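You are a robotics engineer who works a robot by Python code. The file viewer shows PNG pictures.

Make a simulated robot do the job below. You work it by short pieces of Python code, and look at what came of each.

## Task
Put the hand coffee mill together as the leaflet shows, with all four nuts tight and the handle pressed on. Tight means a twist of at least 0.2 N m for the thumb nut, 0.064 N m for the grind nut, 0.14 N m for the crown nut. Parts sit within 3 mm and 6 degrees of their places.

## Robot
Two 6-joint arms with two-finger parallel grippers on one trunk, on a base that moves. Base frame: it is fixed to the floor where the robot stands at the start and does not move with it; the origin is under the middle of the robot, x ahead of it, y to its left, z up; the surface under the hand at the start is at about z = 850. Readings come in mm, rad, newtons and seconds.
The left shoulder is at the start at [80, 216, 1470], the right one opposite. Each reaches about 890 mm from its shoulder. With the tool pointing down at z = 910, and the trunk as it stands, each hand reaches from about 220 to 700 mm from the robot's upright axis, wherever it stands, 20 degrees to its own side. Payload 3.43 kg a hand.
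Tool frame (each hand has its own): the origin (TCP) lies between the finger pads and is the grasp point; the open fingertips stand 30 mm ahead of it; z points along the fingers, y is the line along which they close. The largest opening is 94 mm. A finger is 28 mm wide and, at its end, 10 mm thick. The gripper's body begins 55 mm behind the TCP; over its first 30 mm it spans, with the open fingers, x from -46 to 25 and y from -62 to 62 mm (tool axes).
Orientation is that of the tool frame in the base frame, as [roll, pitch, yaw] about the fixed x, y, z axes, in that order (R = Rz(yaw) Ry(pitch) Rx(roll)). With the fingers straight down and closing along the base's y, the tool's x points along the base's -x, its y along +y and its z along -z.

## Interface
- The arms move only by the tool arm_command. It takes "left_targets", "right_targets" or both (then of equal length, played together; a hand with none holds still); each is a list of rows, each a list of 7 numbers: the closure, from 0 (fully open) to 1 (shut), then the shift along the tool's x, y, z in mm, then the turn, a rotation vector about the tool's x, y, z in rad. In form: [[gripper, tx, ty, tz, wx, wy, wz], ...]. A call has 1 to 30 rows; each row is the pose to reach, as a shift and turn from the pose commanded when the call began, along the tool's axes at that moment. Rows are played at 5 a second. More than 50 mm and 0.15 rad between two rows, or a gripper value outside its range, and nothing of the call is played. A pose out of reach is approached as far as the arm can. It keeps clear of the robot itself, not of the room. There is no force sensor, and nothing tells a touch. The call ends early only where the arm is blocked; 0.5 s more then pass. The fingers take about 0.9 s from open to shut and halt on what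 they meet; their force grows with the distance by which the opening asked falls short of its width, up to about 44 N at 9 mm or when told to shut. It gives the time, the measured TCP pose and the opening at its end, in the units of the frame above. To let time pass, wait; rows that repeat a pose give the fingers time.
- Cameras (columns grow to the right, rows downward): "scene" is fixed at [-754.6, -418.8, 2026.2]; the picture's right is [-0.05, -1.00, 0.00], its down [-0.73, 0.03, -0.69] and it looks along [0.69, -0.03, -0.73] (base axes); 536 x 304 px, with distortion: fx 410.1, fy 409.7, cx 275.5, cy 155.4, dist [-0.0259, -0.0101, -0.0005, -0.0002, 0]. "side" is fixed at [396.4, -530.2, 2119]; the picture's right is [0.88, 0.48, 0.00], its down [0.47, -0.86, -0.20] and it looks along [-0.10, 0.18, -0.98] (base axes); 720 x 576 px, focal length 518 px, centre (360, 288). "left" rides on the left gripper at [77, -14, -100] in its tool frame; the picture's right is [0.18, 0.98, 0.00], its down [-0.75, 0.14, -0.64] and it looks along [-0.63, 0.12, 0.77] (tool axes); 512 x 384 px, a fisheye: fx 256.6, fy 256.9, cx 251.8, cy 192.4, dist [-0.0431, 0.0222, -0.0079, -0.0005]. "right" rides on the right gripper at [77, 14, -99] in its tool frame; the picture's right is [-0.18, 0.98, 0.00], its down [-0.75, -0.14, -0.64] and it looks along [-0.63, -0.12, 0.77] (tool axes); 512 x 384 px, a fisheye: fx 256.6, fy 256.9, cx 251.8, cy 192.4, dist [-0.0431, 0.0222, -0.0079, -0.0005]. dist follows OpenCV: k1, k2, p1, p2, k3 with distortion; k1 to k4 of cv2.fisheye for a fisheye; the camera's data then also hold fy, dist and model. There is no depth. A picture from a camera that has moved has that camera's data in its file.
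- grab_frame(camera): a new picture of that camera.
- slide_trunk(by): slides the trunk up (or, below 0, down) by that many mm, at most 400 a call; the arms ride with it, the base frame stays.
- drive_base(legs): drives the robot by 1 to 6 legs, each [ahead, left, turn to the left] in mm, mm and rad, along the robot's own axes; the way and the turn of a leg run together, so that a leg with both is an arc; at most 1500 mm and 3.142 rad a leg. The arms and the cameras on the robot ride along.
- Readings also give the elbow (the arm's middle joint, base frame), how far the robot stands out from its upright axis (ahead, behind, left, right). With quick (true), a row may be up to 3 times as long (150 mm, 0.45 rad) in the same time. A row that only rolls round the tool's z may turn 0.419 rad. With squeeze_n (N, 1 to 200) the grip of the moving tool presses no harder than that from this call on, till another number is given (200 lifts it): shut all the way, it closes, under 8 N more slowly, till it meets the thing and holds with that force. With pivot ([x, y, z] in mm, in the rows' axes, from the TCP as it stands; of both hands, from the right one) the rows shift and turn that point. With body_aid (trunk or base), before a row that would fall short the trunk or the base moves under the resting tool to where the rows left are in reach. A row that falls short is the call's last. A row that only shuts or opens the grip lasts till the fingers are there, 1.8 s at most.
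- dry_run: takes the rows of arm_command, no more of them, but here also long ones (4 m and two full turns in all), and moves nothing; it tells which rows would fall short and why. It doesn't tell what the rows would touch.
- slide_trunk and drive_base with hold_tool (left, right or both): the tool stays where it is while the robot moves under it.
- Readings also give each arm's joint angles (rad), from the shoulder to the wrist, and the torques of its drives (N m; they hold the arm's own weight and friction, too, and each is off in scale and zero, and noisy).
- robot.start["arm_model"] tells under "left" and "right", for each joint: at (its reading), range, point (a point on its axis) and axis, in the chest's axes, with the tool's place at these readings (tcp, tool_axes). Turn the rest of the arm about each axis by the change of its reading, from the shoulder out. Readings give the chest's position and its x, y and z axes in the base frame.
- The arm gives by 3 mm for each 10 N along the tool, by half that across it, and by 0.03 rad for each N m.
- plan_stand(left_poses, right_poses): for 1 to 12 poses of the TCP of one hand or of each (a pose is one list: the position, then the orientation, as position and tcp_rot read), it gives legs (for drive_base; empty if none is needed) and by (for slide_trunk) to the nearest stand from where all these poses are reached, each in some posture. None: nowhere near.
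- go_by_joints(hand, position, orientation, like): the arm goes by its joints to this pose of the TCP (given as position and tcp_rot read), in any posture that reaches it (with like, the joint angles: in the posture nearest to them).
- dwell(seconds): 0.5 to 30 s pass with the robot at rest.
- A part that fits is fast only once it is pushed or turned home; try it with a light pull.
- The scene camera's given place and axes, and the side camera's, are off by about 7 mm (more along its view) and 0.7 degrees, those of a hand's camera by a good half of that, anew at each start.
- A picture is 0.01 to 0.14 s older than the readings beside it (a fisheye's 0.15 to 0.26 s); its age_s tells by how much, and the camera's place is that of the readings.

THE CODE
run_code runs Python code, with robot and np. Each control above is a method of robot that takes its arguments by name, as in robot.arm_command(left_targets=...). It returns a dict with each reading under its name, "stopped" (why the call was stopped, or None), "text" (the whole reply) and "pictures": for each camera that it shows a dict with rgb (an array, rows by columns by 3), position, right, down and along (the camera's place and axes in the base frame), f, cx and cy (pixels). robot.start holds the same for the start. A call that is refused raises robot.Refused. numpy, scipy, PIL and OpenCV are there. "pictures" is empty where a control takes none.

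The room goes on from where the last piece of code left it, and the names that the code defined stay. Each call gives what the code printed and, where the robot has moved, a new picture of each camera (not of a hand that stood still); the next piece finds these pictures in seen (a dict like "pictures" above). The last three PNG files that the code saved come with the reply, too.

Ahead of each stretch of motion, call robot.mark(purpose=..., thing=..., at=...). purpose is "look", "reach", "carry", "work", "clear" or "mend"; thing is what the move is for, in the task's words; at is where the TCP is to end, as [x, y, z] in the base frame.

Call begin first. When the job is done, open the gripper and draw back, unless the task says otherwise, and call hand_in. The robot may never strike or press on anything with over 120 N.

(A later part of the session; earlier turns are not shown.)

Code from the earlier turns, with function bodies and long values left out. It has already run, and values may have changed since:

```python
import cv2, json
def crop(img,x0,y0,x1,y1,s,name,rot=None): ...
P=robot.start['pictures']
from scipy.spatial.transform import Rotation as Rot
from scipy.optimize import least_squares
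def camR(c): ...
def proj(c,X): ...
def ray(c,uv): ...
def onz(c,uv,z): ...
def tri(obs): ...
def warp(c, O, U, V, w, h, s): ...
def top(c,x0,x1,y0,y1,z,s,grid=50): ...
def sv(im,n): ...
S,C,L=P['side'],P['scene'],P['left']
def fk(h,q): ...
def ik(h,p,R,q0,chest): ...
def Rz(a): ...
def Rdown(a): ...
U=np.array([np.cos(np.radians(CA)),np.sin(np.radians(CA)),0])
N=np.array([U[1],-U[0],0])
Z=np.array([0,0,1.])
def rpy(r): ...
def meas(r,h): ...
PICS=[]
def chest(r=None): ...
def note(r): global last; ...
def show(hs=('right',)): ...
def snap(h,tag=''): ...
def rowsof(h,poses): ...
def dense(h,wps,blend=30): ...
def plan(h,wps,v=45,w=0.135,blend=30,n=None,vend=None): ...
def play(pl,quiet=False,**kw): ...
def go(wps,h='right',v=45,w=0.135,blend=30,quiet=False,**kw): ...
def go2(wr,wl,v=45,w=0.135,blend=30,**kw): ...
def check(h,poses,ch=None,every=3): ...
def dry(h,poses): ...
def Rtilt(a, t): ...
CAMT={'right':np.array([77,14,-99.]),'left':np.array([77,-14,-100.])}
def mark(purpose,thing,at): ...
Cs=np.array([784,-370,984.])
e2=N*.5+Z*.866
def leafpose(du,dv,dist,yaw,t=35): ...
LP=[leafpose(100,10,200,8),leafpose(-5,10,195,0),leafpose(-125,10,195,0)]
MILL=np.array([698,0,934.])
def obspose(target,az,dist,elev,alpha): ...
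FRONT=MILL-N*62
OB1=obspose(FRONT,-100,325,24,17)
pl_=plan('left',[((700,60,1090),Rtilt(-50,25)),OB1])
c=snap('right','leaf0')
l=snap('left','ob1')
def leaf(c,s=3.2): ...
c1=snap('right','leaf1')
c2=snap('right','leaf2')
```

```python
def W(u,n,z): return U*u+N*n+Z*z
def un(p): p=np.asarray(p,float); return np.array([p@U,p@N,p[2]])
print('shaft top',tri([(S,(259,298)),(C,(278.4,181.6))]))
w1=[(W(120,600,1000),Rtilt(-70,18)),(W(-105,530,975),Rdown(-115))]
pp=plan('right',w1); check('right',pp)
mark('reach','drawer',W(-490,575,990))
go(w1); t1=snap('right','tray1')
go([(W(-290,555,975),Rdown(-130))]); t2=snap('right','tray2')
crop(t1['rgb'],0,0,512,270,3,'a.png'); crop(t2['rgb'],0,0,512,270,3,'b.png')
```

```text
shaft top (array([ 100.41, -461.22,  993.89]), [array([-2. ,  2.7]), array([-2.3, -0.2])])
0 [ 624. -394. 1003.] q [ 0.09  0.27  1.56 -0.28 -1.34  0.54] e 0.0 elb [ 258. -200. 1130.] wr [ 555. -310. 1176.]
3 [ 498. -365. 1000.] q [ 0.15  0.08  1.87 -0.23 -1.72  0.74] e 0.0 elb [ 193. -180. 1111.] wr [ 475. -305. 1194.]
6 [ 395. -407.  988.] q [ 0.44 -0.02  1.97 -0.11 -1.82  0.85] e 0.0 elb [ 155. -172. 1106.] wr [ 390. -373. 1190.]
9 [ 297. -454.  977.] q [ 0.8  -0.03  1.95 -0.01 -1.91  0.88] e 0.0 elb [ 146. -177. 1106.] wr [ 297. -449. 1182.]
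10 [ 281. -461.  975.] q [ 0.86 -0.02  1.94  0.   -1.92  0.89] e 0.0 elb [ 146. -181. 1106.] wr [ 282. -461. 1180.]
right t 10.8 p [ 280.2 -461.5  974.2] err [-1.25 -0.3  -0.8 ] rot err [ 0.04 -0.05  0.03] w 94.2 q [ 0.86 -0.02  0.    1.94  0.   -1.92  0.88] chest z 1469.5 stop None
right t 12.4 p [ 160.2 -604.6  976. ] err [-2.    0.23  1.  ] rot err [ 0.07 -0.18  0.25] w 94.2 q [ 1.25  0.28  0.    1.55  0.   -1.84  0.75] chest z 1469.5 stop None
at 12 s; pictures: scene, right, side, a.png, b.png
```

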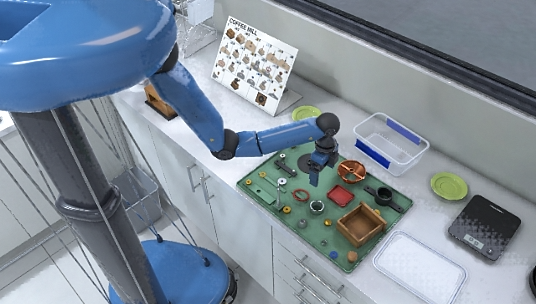

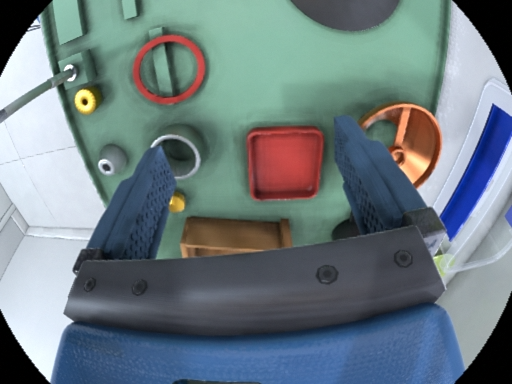

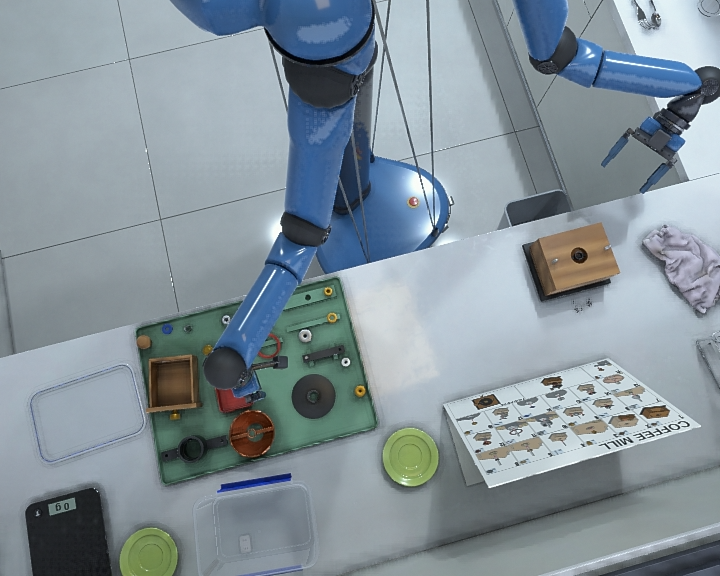

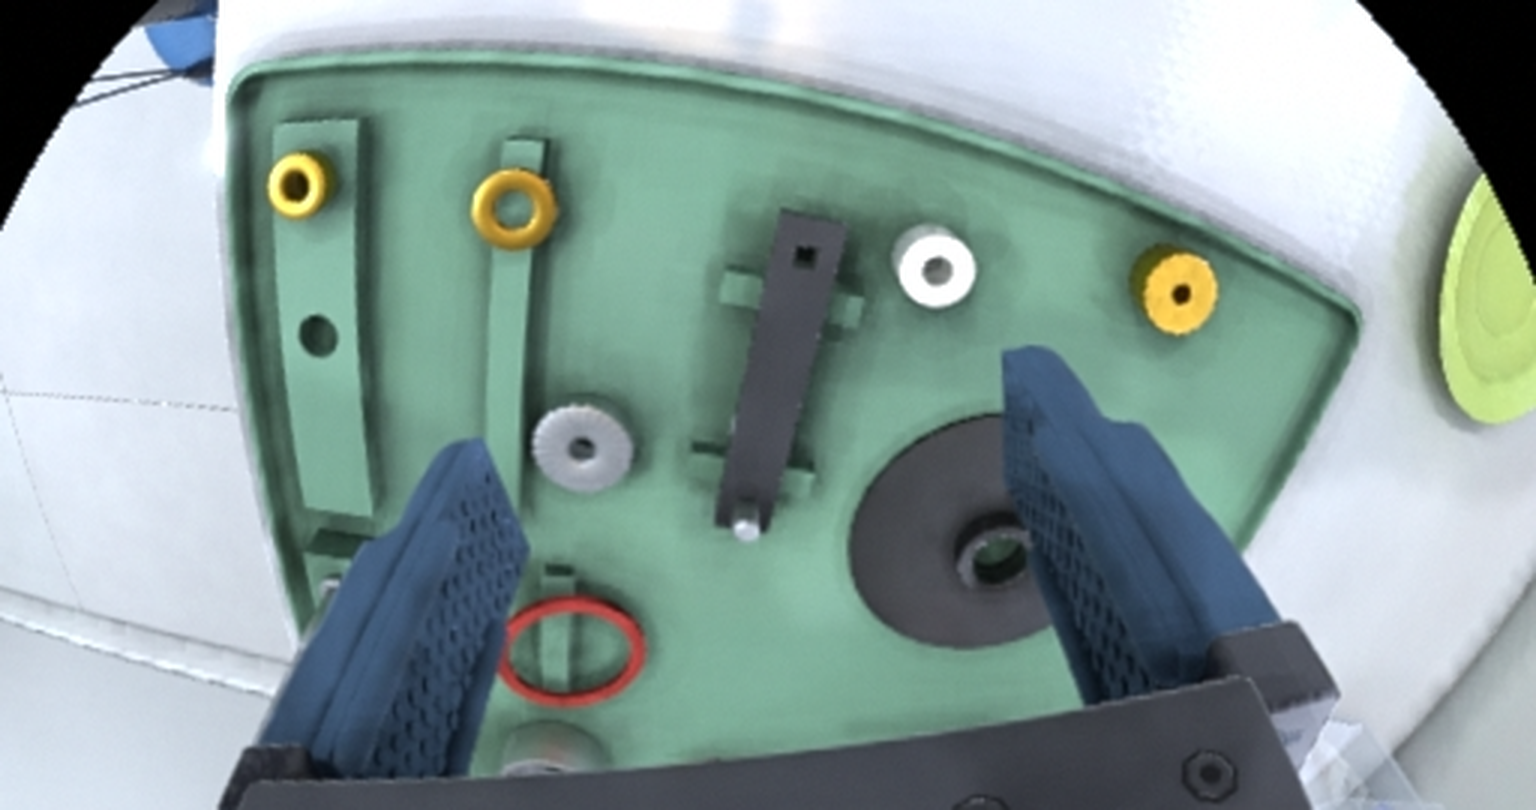

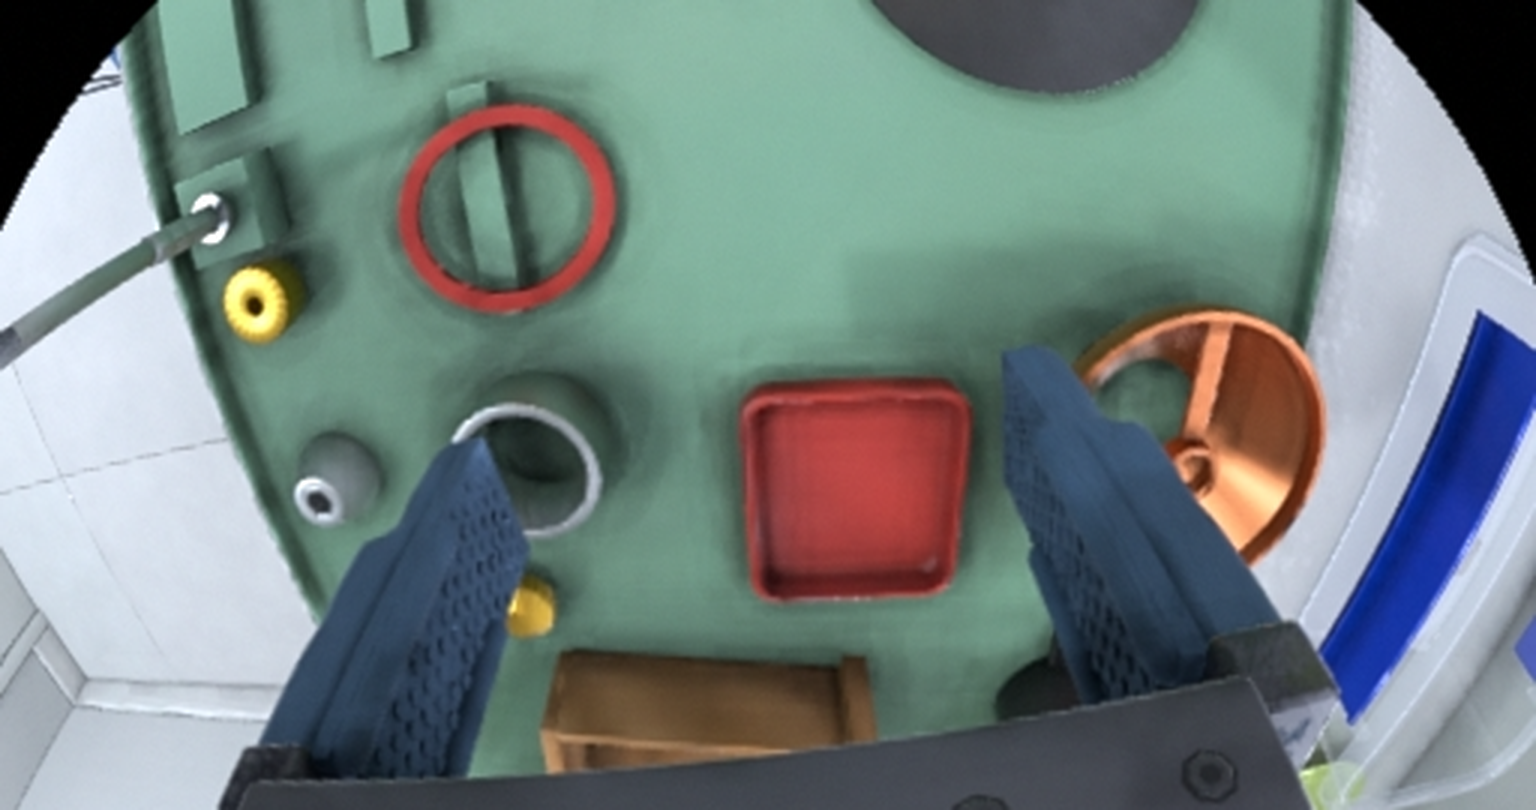

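```python
a_=onz(S,(147,410.6),905); b_=onz(S,(199,405),905); print(a_,b_,np.degrees(np.arctan2(*(a_-b_)[[1,0]])),np.linalg.norm(a_-b_))
m=(a_+b_)/2+np.array([3,-4,0]); m[2]=1000
d=(a_-b_)/np.linalg.norm(a_-b_)
ang=np.degrees(np.arctan2(d[1],d[0]))
w1=[(m-d*8-N*8,Rdown(ang))]
pp=plan('right',w1); check('right',pp); dry('right',pp)
```

```text
[ -13.25 -794.57  905.  ] [  84.43 -727.37  905.  ] -145.47297497768233 118.56870135574185
0 [ 147. -623.  978.] q [ 1.27  0.33  1.49 -0.   -1.82  0.76] e 0.0 elb [ 137. -306. 1139.] wr [ 147. -623. 1183.]
3 [  72. -715.  993.] q [ 1.41  0.64  1.05 -0.   -1.68  0.79] e 0.0 elb [ 107. -397. 1200.] wr [  73. -715. 1198.]
5 [  40. -755. 1000.] q [ 1.46  0.83  0.71 -0.   -1.54  0.82] e 0.0 elb [  88. -442. 1252.] wr [  40. -755. 1205.]
every row is in reach
at 12 s; pictures: scene, side
```

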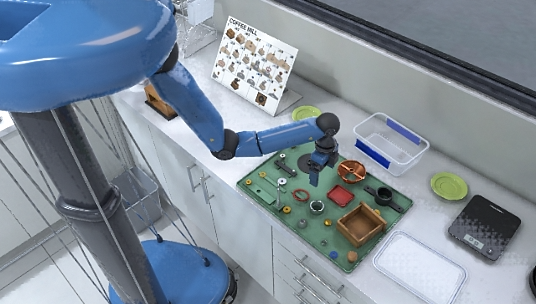

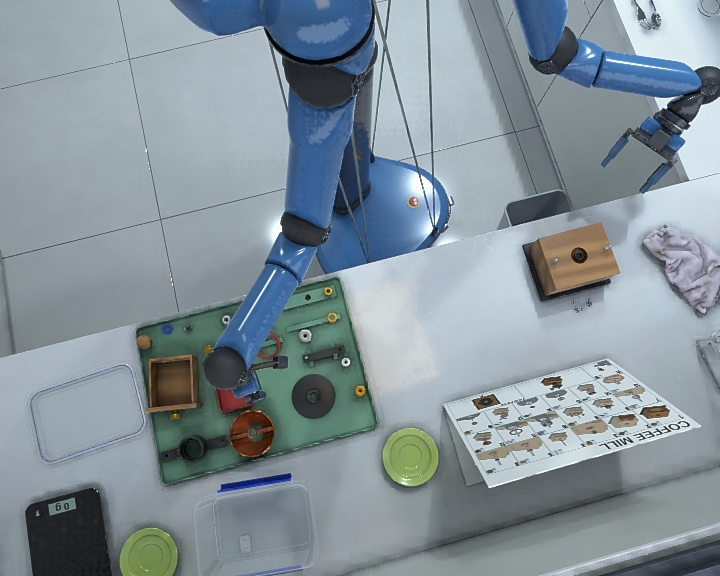

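```python
w1=[(m-d*8-N*8-Z*15,Rdown(ang))]
go(w1); t3=snap('right','tray3')
crop(t3['rgb'],0,0,512,270,3,'a.png')
```

```text
right t 14.0 p [  39.7 -755.4  985.5] err [-0.06 -0.85  0.5 ] rot err [-0.25 -0.31  0.19] w 94.2 q [ 1.46  0.85  0.    0.62  0.   -1.47  0.81] chest z 1469.5 stop None
at 14 s; pictures: scene, right, side, a.png
```

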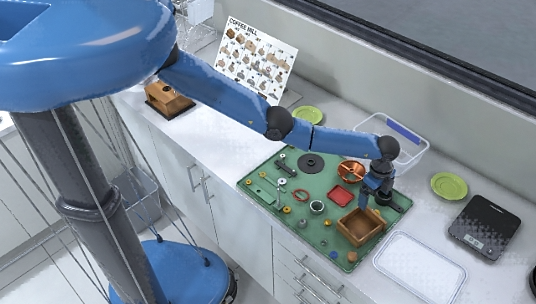

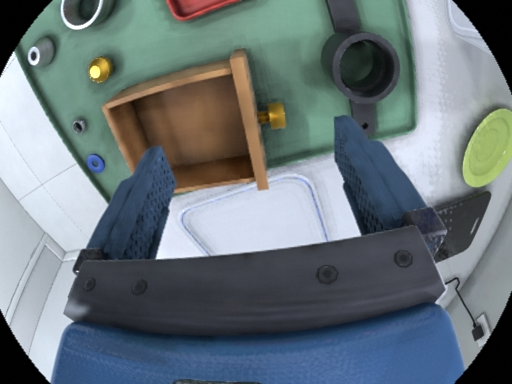

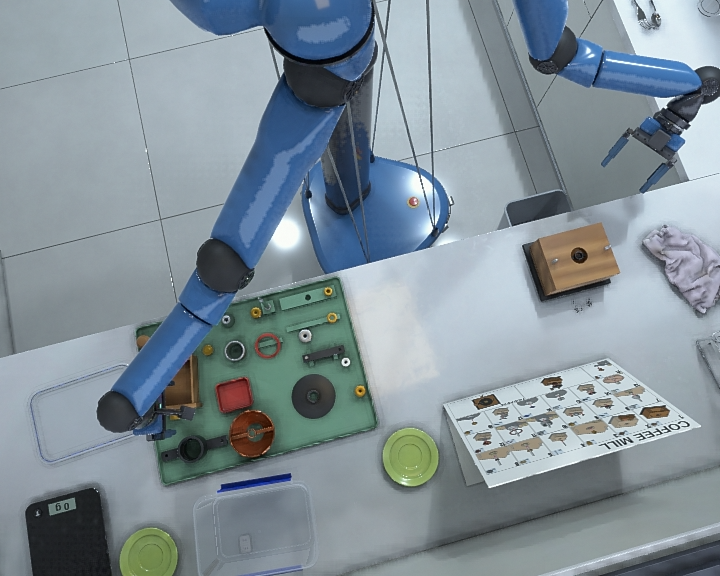

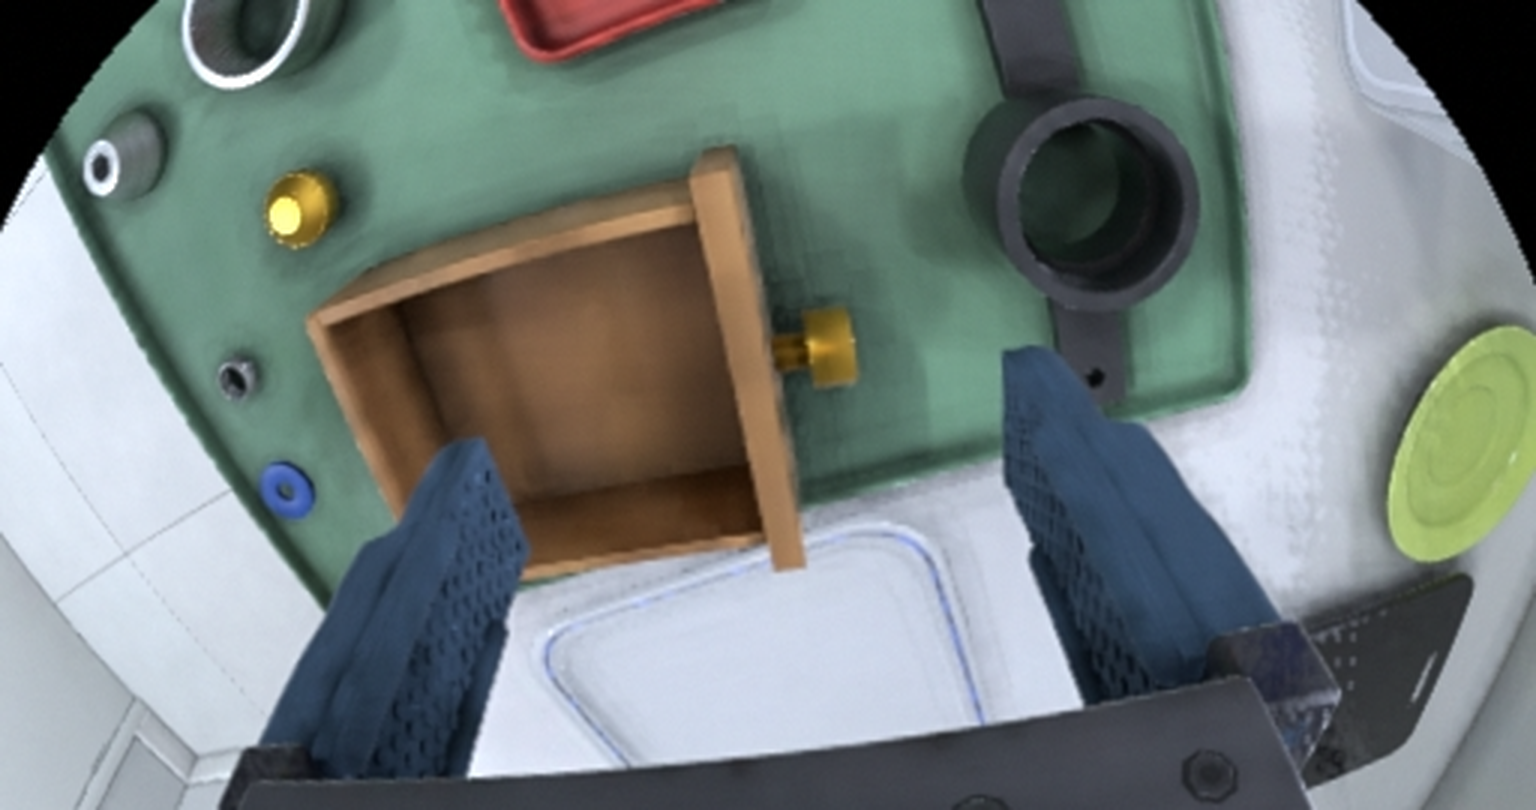

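```python
from PIL import ImageDraw
def zoom(img,x0,y0,x1,y1,s,gam=1.0,pts=None,step=10):
    x0,y0,x1,y1=map(int,(x0,y0,x1,y1))
    i,j=np.meshgrid(np.arange(int((x1-x0)*s)),np.arange(int((y1-y0)*s)))
    im=cv2.remap(img,(x0+i/s).astype(np.float32),(y0+j/s).astype(np.float32),cv2.INTER_CUBIC)
    im=(255*(im/255.)**gam).astype(np.uint8).copy()
    if step:
        for x in range(int(np.ceil(x0/step)*step),x1,step):
            cv2.line(im,(int((x-x0)*s),0),(int((x-x0)*s),6),(255,0,255),1); cv2.putText(im,str(x),(int((x-x0)*s)-10,18),0,0.38,(255,0,255),1)
        for y in range(int(np.ceil(y0/step)*step),y1,step):
            cv2.line(im,(0,int((y-y0)*s)),(6,int((y-y0)*s)),(255,0,255),1); cv2.putText(im,str(y),(8,int((y-y0)*s)+4),0,0.38,(255,0,255),1)
    if pts is not None:
        for k,pp in enumerate(pts):
            col=[(255,0,0),(0,255,255),(255,255,0),(0,255,0),(255,0,255)][k%5]
            for p in np.reshape(pp,(-1,2)):
                if np.all(np.abs(p)<5000): cv2.circle(im,(int(round((p[0]-x0)*s*16)),int(round((p[1]-y0)*s*16))),20,col,-1,cv2.LINE_AA,4)
    return im
def hcat(*ims):
    h=max(i.shape[0] for i in ims); return np.hstack([np.pad(i,((0,h-i.shape[0]),(0,4),(0,0))) for i in ims])
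def vcat(*ims):
    w=max(i.shape[1] for i in ims); return np.vstack([np.pad(i,((0,4),(0,w-i.shape[1]),(0,0))) for i in ims])
RP=[c for c in PICS if c['cam']=='right']; print([(c['id'],c['tag']) for c in PICS])
avg=np.mean([c['rgb'].astype(float) for c in RP],0).astype(np.uint8)
CAM0={}
for h in ('right','left'):
    cs=[c for c in PICS if c['cam']==h]
    CAM0[h]=(CAMT[h].copy(),Rot.from_matrix([c['tcp'][1].T@camR(c).T for c in cs]).mean().as_matrix())
    print(h,np.mean([c['tcp'][1].T@(c['position']-c['tcp'][0]) for c in cs],0),np.round(CAM0[h][1],4).tolist())
def toolcam(h,M=None):
    t,R=M or CAM0[h]; c=dict(P[h]); c.update(position=t,right=R[:,0],down=R[:,1],along=R[:,2]); return c
tc=toolcam('right')
pts=[proj(tc,[[x,y,z] for x in(-14,-7,0,7,14) for z in (30,20,10,0,-10,-20) for y in (-47.1,47.1)])]
sv(hcat(zoom(avg,115,135,195,265,9,0.6,pts),zoom(avg,320,105,400,235,9,0.6,pts)),'a.png')
sv(hcat(zoom(PICS[1*4]['rgb'],115,135,195,265,9,0.6),zoom(PICS[4]['rgb'],320,105,400,235,9,0.6)),'b.png')
```

```text
[(0, 'start'), (1, 'start'), (2, 'start'), (3, 'start'), (4, 'stand'), (5, 'stand'), (6, 'stand'), (7, 'stand'), (8, 'leaf0'), (9, 'ob1'), (10, 'leaf1'), (11, 'leaf2'), (12, 'tray1'), (13, 'tray2'), (14, 'tray3')]
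right [ 76.61  13.73 -99.34] [[-0.1846, -0.7533, -0.6312], [0.9828, -0.1414, -0.1188], [0.0002, -0.6423, 0.7665]]
left [ 76.81 -14.58 -99.11] [[0.1834, -0.7536, -0.6312], [0.983, 0.1401, 0.1183], [-0.0008, -0.6422, 0.7665]]
at 14 s; pictures: a.png, b.png
```

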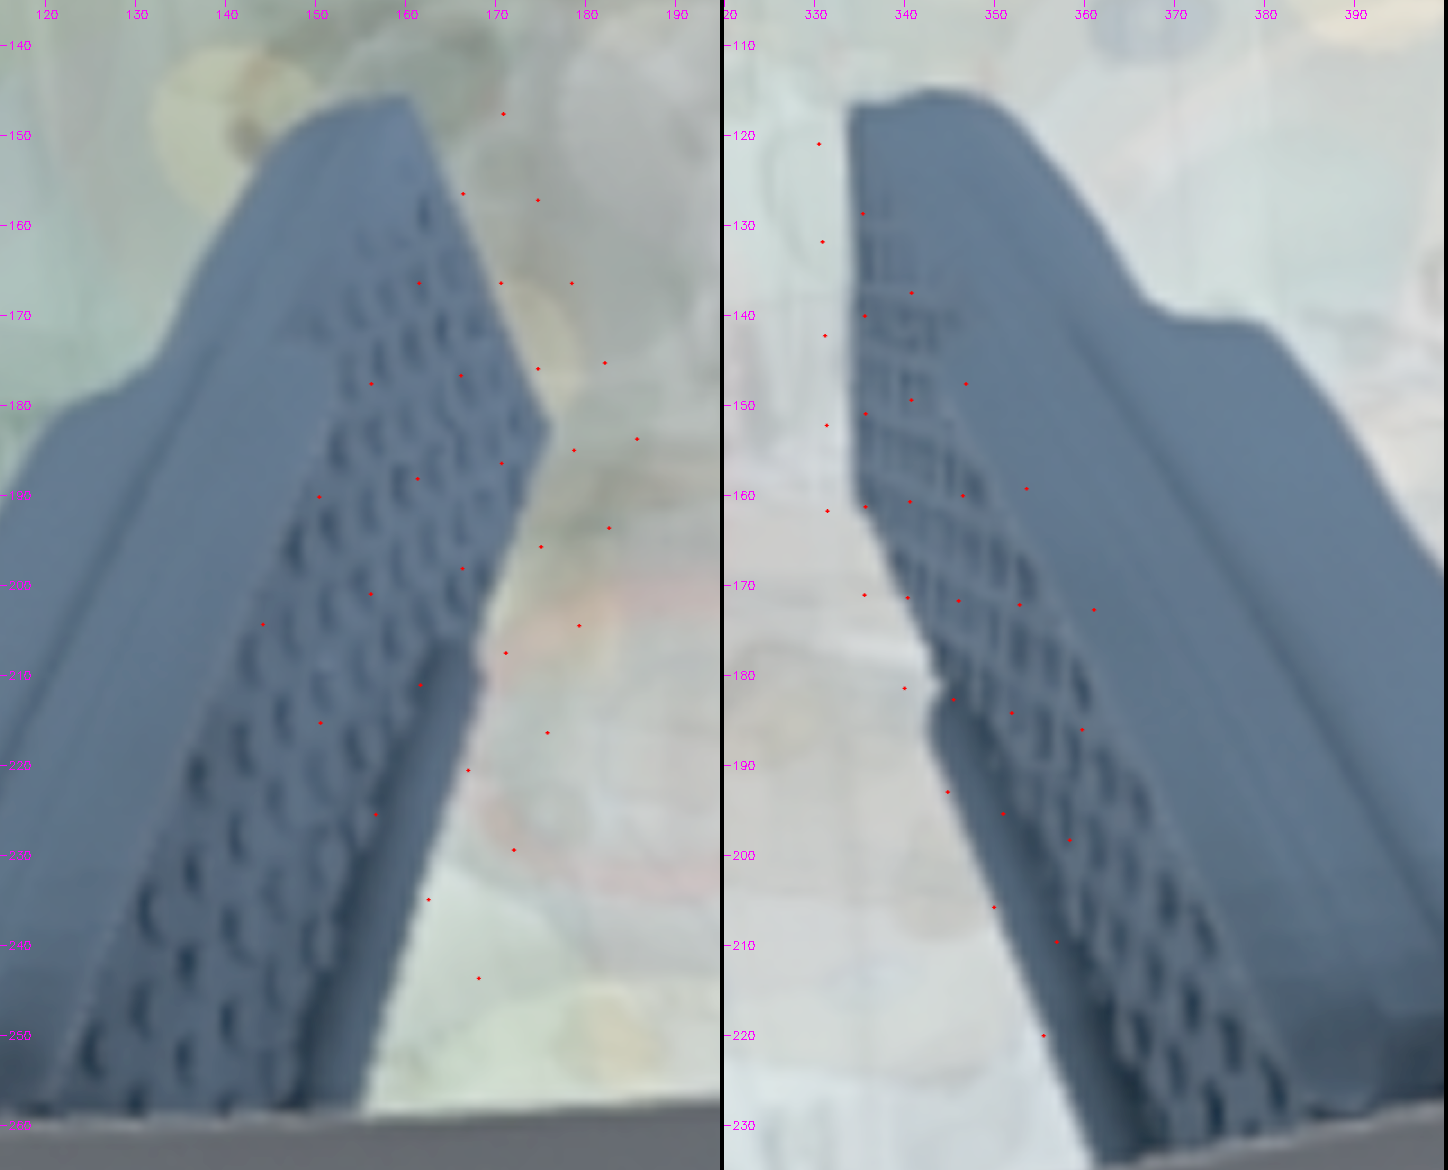

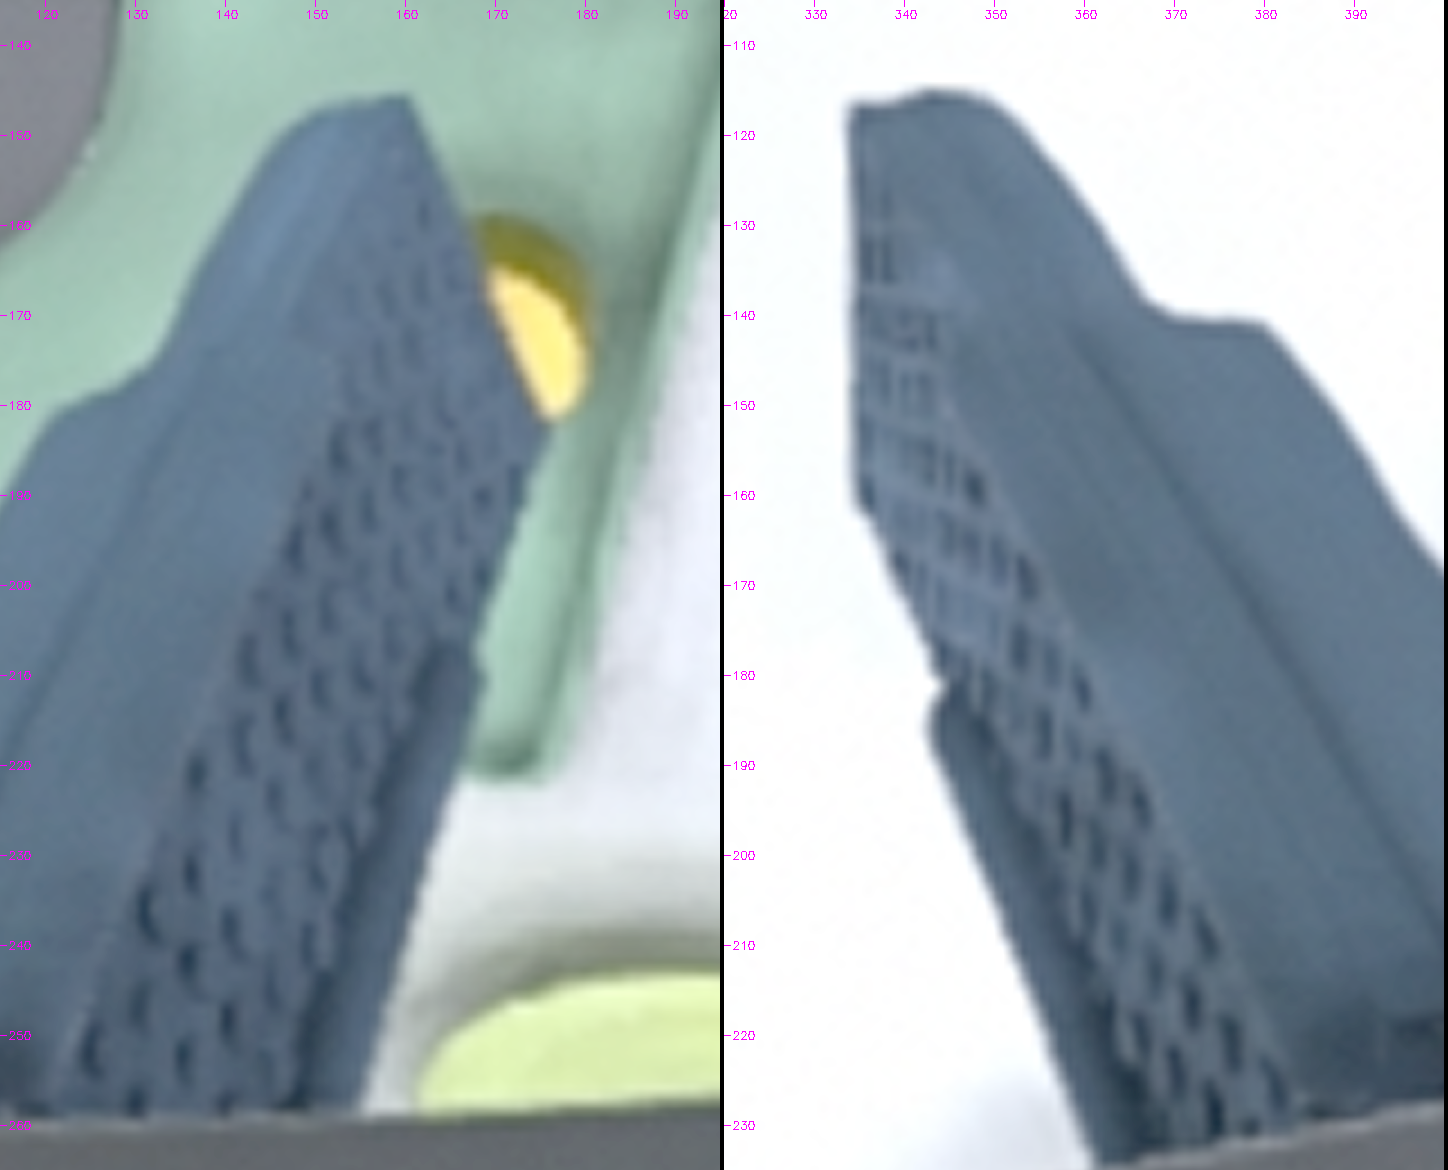

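```python
from scipy.ndimage import map_coordinates, gaussian_filter1d, gaussian_filter
FTIP={'right':np.array([(160.5,145.6),(176.3,182.3),(333.8,116.3),(334.8,161.2)])}
def f(x):
    t,R=CAM0['right']; c=toolcam('right',(t+x[:3],R)); w=x[3]
    return (proj(c,[[w,-47.1,30],[-w,-47.1,30],[w,47.1,30],[-w,47.1,30]])-FTIP['right']).ravel()
r=least_squares(f,[0,0,0,14]); print(r.x,r.fun)
def topun(c,u0,u1,n0,n1,z,s,grid=50,gam=1):
    # as seen from the robot: +U to the left, +N up
    im=warp(c,W(u1,n1,z),-U,-N,u1-u0,n1-n0,s); im=(255*(im/255.)**gam).astype(np.uint8).copy()
    if grid:
        for u in np.arange(np.ceil(u0/grid)*grid,u1+.01,grid):
            for n in np.arange(np.ceil(n0/grid)*grid,n1+.01,grid):
                cv2.drawMarker(im,(int(round((u1-u)*s)),int(round((n1-n)*s))),(255,0,255),cv2.MARKER_CROSS,5,1)
            cv2.putText(im,str(int(u)),(int((u1-u)*s)-14,12),0,0.4,(255,0,255),1)
        for n in np.arange(np.ceil(n0/grid)*grid,n1+.01,grid):
            cv2.putText(im,str(int(n)),(0,int((n1-n)*s)+4),0,0.4,(255,0,255),1)
    return im
sv(vcat(hcat(*[topun(PICS[i],-330,-20,360,740,868,2) for i in (0,4)]),hcat(*[topun(PICS[i],-330,-20,360,740,868,2) for i in (12,13)])),'a.png')
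sv(hcat(*[topun(PICS[i],-580,-220,360,760,868,2) for i in (13,14)]),'b.png')
avl=PICS[5]['rgb']
tc=toolcam('left'); pts=[proj(tc,[[x,y,30] for x in(-14,14) for y in (-47.1,47.1)])]
sv(hcat(zoom(PICS[1]['rgb'],125,105,195,200,9,0.6,pts),zoom(PICS[5]['rgb'],305,135,375,230,9,0.6,pts)),'c.png')
```

```text
[-8.    0.75 10.35 13.61] [-0.11  0.2   0.42  1.47 -0.   -0.14 -0.21 -1.45]
at 14 s; pictures: a.png, b.png, c.png
```

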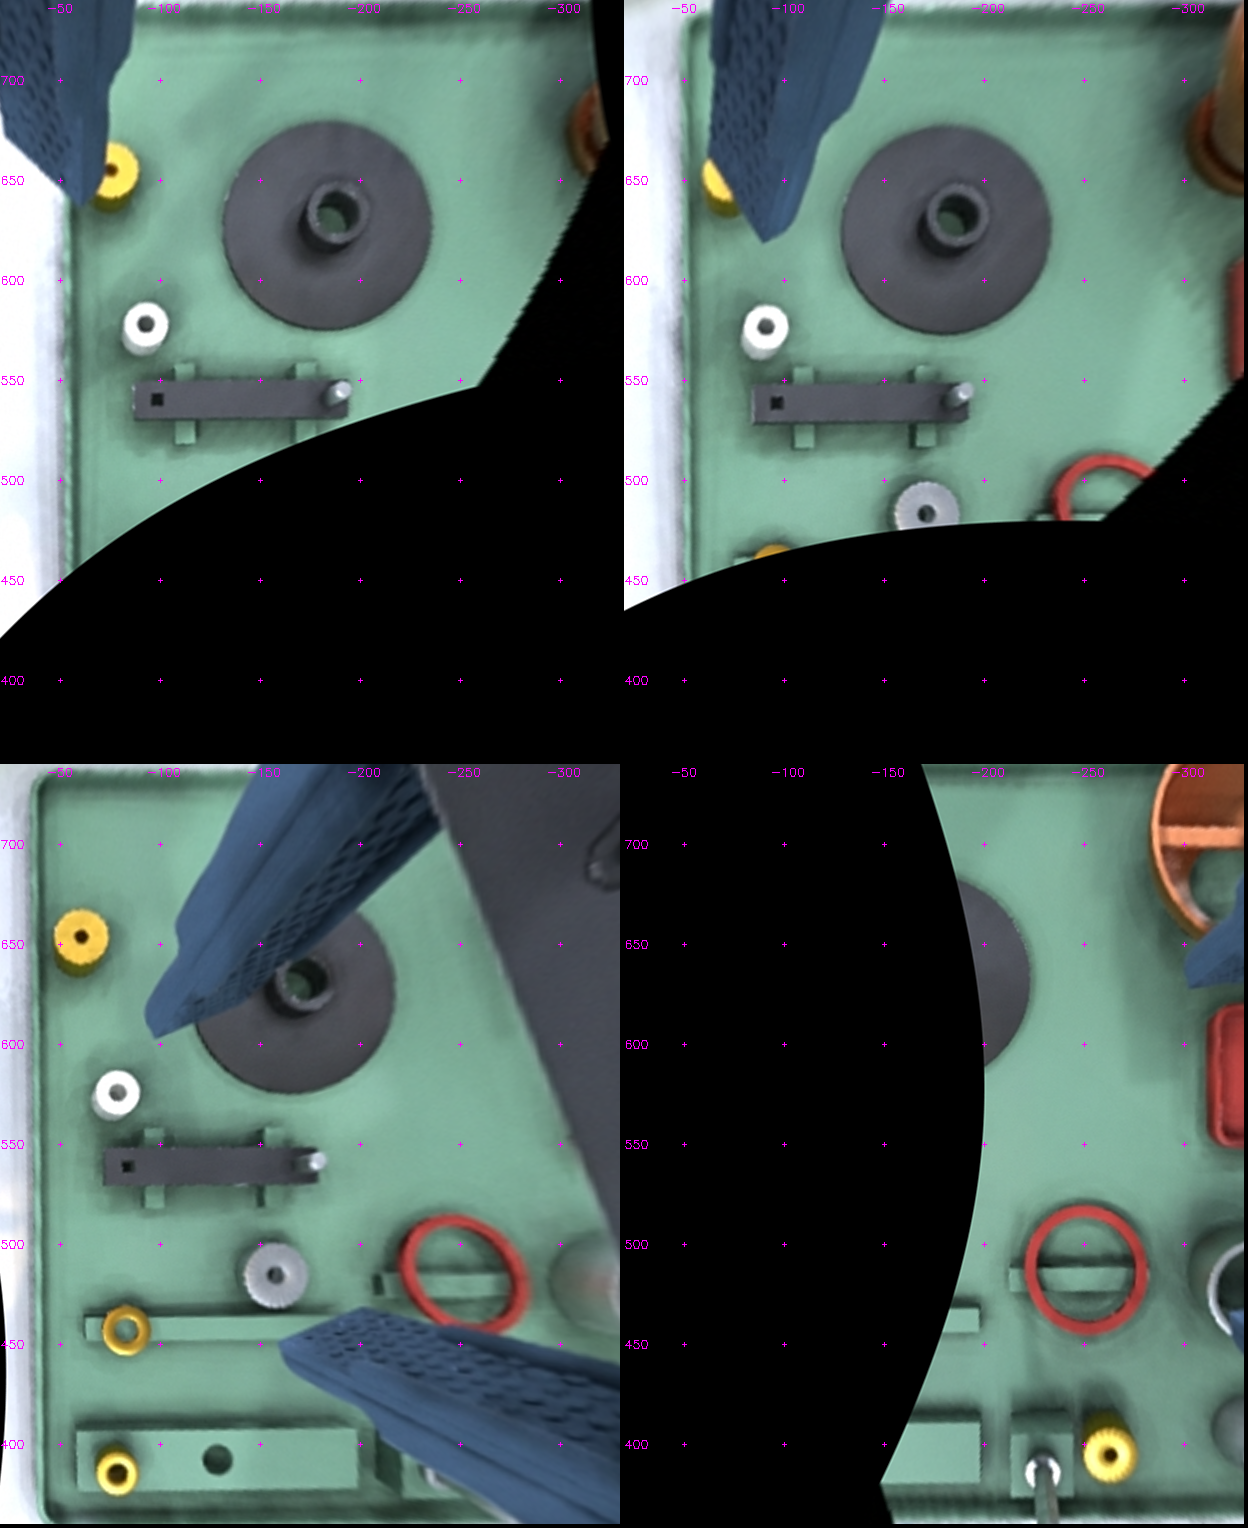

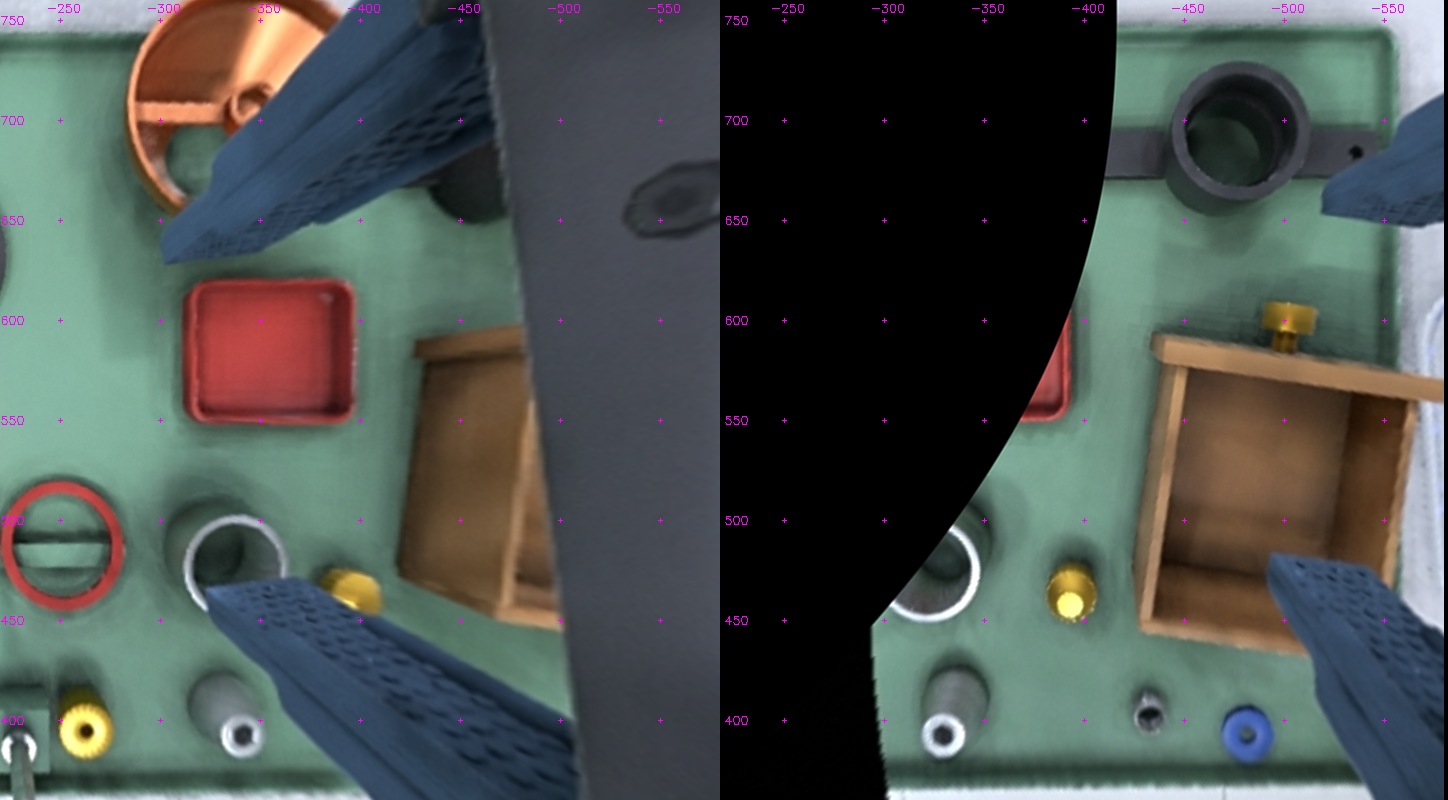

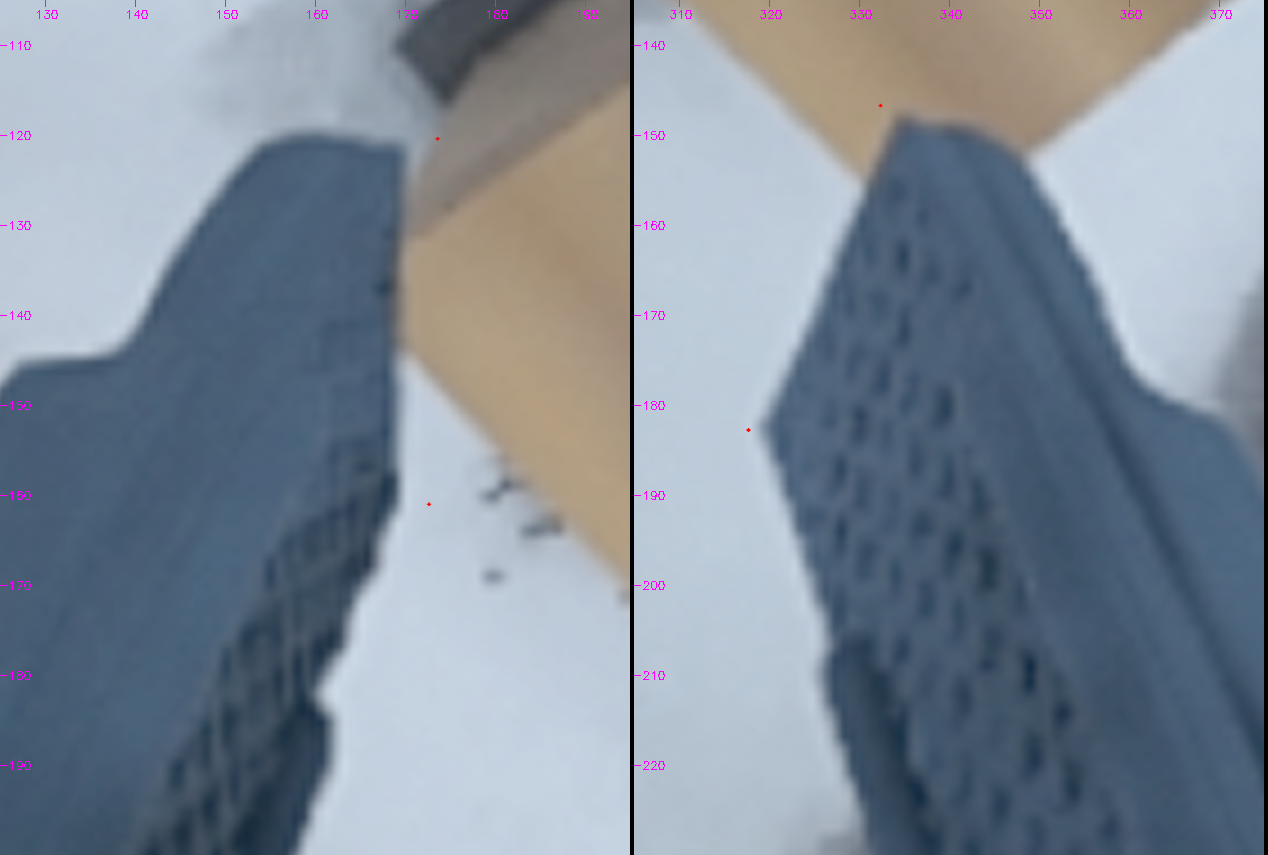

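```python
def samp(c,uv):
    if 'flt' not in c: c['flt']=c['rgb'].astype(np.float32)
    uv=uv.astype(np.float32)
    return cv2.remap(c['flt'],uv[...,0],uv[...,1],cv2.INTER_CUBIC)
def fingermask(c,uv):
    col=samp(c,uv[None])[0]; return (col[:,2]>col[:,0]+14)&(col[:,2]>col[:,1]+6)&(col.sum(1)<400)
def edges(c,p0,nrm,win,pol=0,wcol=None):
    # p0, nrm: world points and directions; returns offsets of the strongest edge
    t=np.linspace(-win,win,41); X=p0[:,None]+t[None,:,None]*nrm[:,None]
    uv=proj(c,X); I=samp(c,uv)
    pxs=np.linalg.norm(uv[:,-1]-uv[:,0],axis=1).mean()/40
    g=gaussian_filter1d(I,max(0.6/pxs,0.7),axis=1,order=1,mode='nearest')/pxs
    if wcol is not None: s=g@np.array(wcol,float)
    elif pol: s=g.mean(2)*pol
    else: s=np.linalg.norm(g,axis=2)
    k=np.argmax(s,1); ok=(k>1)&(k<39); k=np.clip(k,1,39); i=np.arange(len(k))
    a,b,d=s[i,k-1],s[i,k],s[i,k+1]; off=0.5*(a-d)/(a-2*b+d-1e-9)
    tt=t[k]+np.clip(off,-1,1)*(t[1]-t[0])
    ok&=(uv[...,0].min(1)>2)&(uv[...,0].max(1)<c['rgb'].shape[1]-3)&(uv[...,1].min(1)>2)&(uv[...,1].max(1)<c['rgb'].shape[0]-3)&(I.sum(2).min(1)>12)
    return tt,b,ok
def circ(c,cen,r,win=2.0,pol=0,arc=None,wcol=None,fixr=False,n=72,it=3,thr=0.3):
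    cen=np.array(cen,float)
    if arc is None: th=np.linspace(0,2*np.pi,n,endpoint=False)
    else: th=np.radians(np.concatenate([np.arange(a,b,360/n) for a,b in arc]))
    d=np.stack([np.cos(th),np.sin(th),0*th],1)
    for k in range(it):
        tt,st,ok=edges(c,cen+d*r,d,win,pol,wcol)
        ok&=st>thr*np.percentile(st[ok],75)
        X=(cen+d*(r+tt)[:,None])[ok]
        f=lambda x: np.linalg.norm(X[:,:2]-x[:2],axis=1)-(r if fixr else x[2])
        s=least_squares(f,[cen[0],cen[1],r],loss='cauchy',f_scale=0.25)
        cen[:2]=s.x[:2]; r=r if fixr else s.x[2]; win=max(win*0.7,1.0)
    res=f(s.x); good=np.abs(res)<0.6
    return dict(c=cen,r=r,uv=proj(c,X[good]),rms=res[good].std(),n=good.sum(),id=c.get('id'))
def ringpts(cen,r,n=48):
    th=np.linspace(0,2*np.pi,n,endpoint=False); return np.asarray(cen)+r*np.stack([np.cos(th),np.sin(th),0*th],1)
def tile(c,uv,extra=None,size=300,gam=0.8,pad=8):
    uv=np.reshape(uv,(-1,2)); m=(uv.max(0)+uv.min(0))/2; h=int((uv.max(0)-uv.min(0)).max()/2+pad)
    return zoom(c['rgb'],int(m[0])-h,int(m[1])-h,int(m[0])+h,int(m[1])+h,size/(2*h),gam,[uv]+(extra or []),step=0)
def sheet(ts,k=5): return vcat(*[hcat(*ts[i:i+k]) for i in range(0,len(ts),k)])
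OBC=[]; ts=[]
A=lambda x,y: W(-20-x/2,740-y/2,868); B=lambda x,y: W(-220-x/2,760-y/2,868)
G=[(0,'white',A(146,324),11,-1,None),(4,'white',A(142,326),11,-1,None),(12,'white',A(117,328),11,-1,None),
(0,'whiteh',A(146,324),4.3,1,None),(4,'whiteh',A(142,326),4.3,1,None),(12,'whiteh',A(117,328),4.3,1,None),
(0,'lid',A(328,225),52,1,None),(4,'lid',A(322,229),52,1,None),(12,'lid',A(293,227),51,1,[(-230,-60)]),(13,'lid',A(304,215),51,1,[(-185,-95)]),
(0,'nutBh',A(111,170),3.3,1,None),(12,'nutBh',A(81,172),3.3,1,None),
(4,'gnuth',A(303,513),4,1,None),(12,'gnuth',A(275,511),4,1,None),
(0,'crankh',A(157,399),3.5,1,None),(4,'crankh',A(153,402),3.5,1,None),(12,'crankh',A(128,402),3.5,1,None),
(13,'coneh',B(243,735),5,1,None),(14,'coneh',B(943-724,735),5,1,None),
(13,'ring',B(236,567),26,-1,[(-140,70)]),(14,'ring',B(927-724,570),26,-1,[(-200,-10+0),(120,160)])]
for i,nm,p,r,pol,arc in G:
    try:
        o=circ(PICS[i],p,r,2.5 if r<20 else 4,pol,arc); o['name']=nm; OBC.append(o); ts.append(tile(PICS[i],o['uv'],size=230)); print(i,nm,un(o['c']),round(o['r'],2),round(o['rms'],2),o['n'])
    except Exception as e: print(i,nm,e)
sv(sheet(ts,6),'a.png')
sv(hcat(zoom(t2['rgb'],170,205,300,265,6,0.8),zoom(t3['rgb'],90,40,280,200,4.5,0.8)),'b.png')
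```

```text
0 white [-92.9  577.94 868.  ] 10.95 0.1 72
4 white [-90.88 576.57 868.  ] 11.02 0.15 72
12 white [-78.65 575.91 868.  ] 10.96 0.1 72
0 whiteh [-92.75 578.15 868.  ] 4.26 0.08 72
4 whiteh [-90.8  576.85 868.  ] 4.19 0.09 72
12 whiteh [-78.69 575.91 868.  ] 4.33 0.07 72
0 lid [-183.04  627.25  868.  ] 52.81 0.29 58
4 lid [-180.61  625.09  868.  ] 52.92 0.3 56
12 lid [-165.75  626.8   868.  ] 51.79 0.2 28
13 lid [-170.26  631.92  868.  ] 52.62 0.21 18
0 nutBh [-75.42 655.14 868.  ] 3.17 0.11 58
12 nutBh [-60.51 653.86 868.  ] 3.42 0.09 72
4 gnuth [-171.11  483.24  868.  ] 4.42 0.09 55
12 gnuth [-157.73  484.49  868.  ] 4.3 0.1 72
0 crankh [-98.49 540.45 868.  ] 3.34 0.24 72
4 crankh [-96.37 538.78 868.  ] 3.46 0.24 72
12 crankh [-84.1  538.88 868.  ] 3.24 0.26 72
13 coneh [-341.35  392.46  868.  ] 5.11 0.13 72
14 coneh [-329.38  392.42  868.  ] 5.2 0.09 72
13 ring [-337.57  476.54  868.  ] 25.83 0.23 37
14 ring [-322.23  474.86  868.  ] 25.44 0.09 32
at 14 s; pictures: a.png, b.png
```

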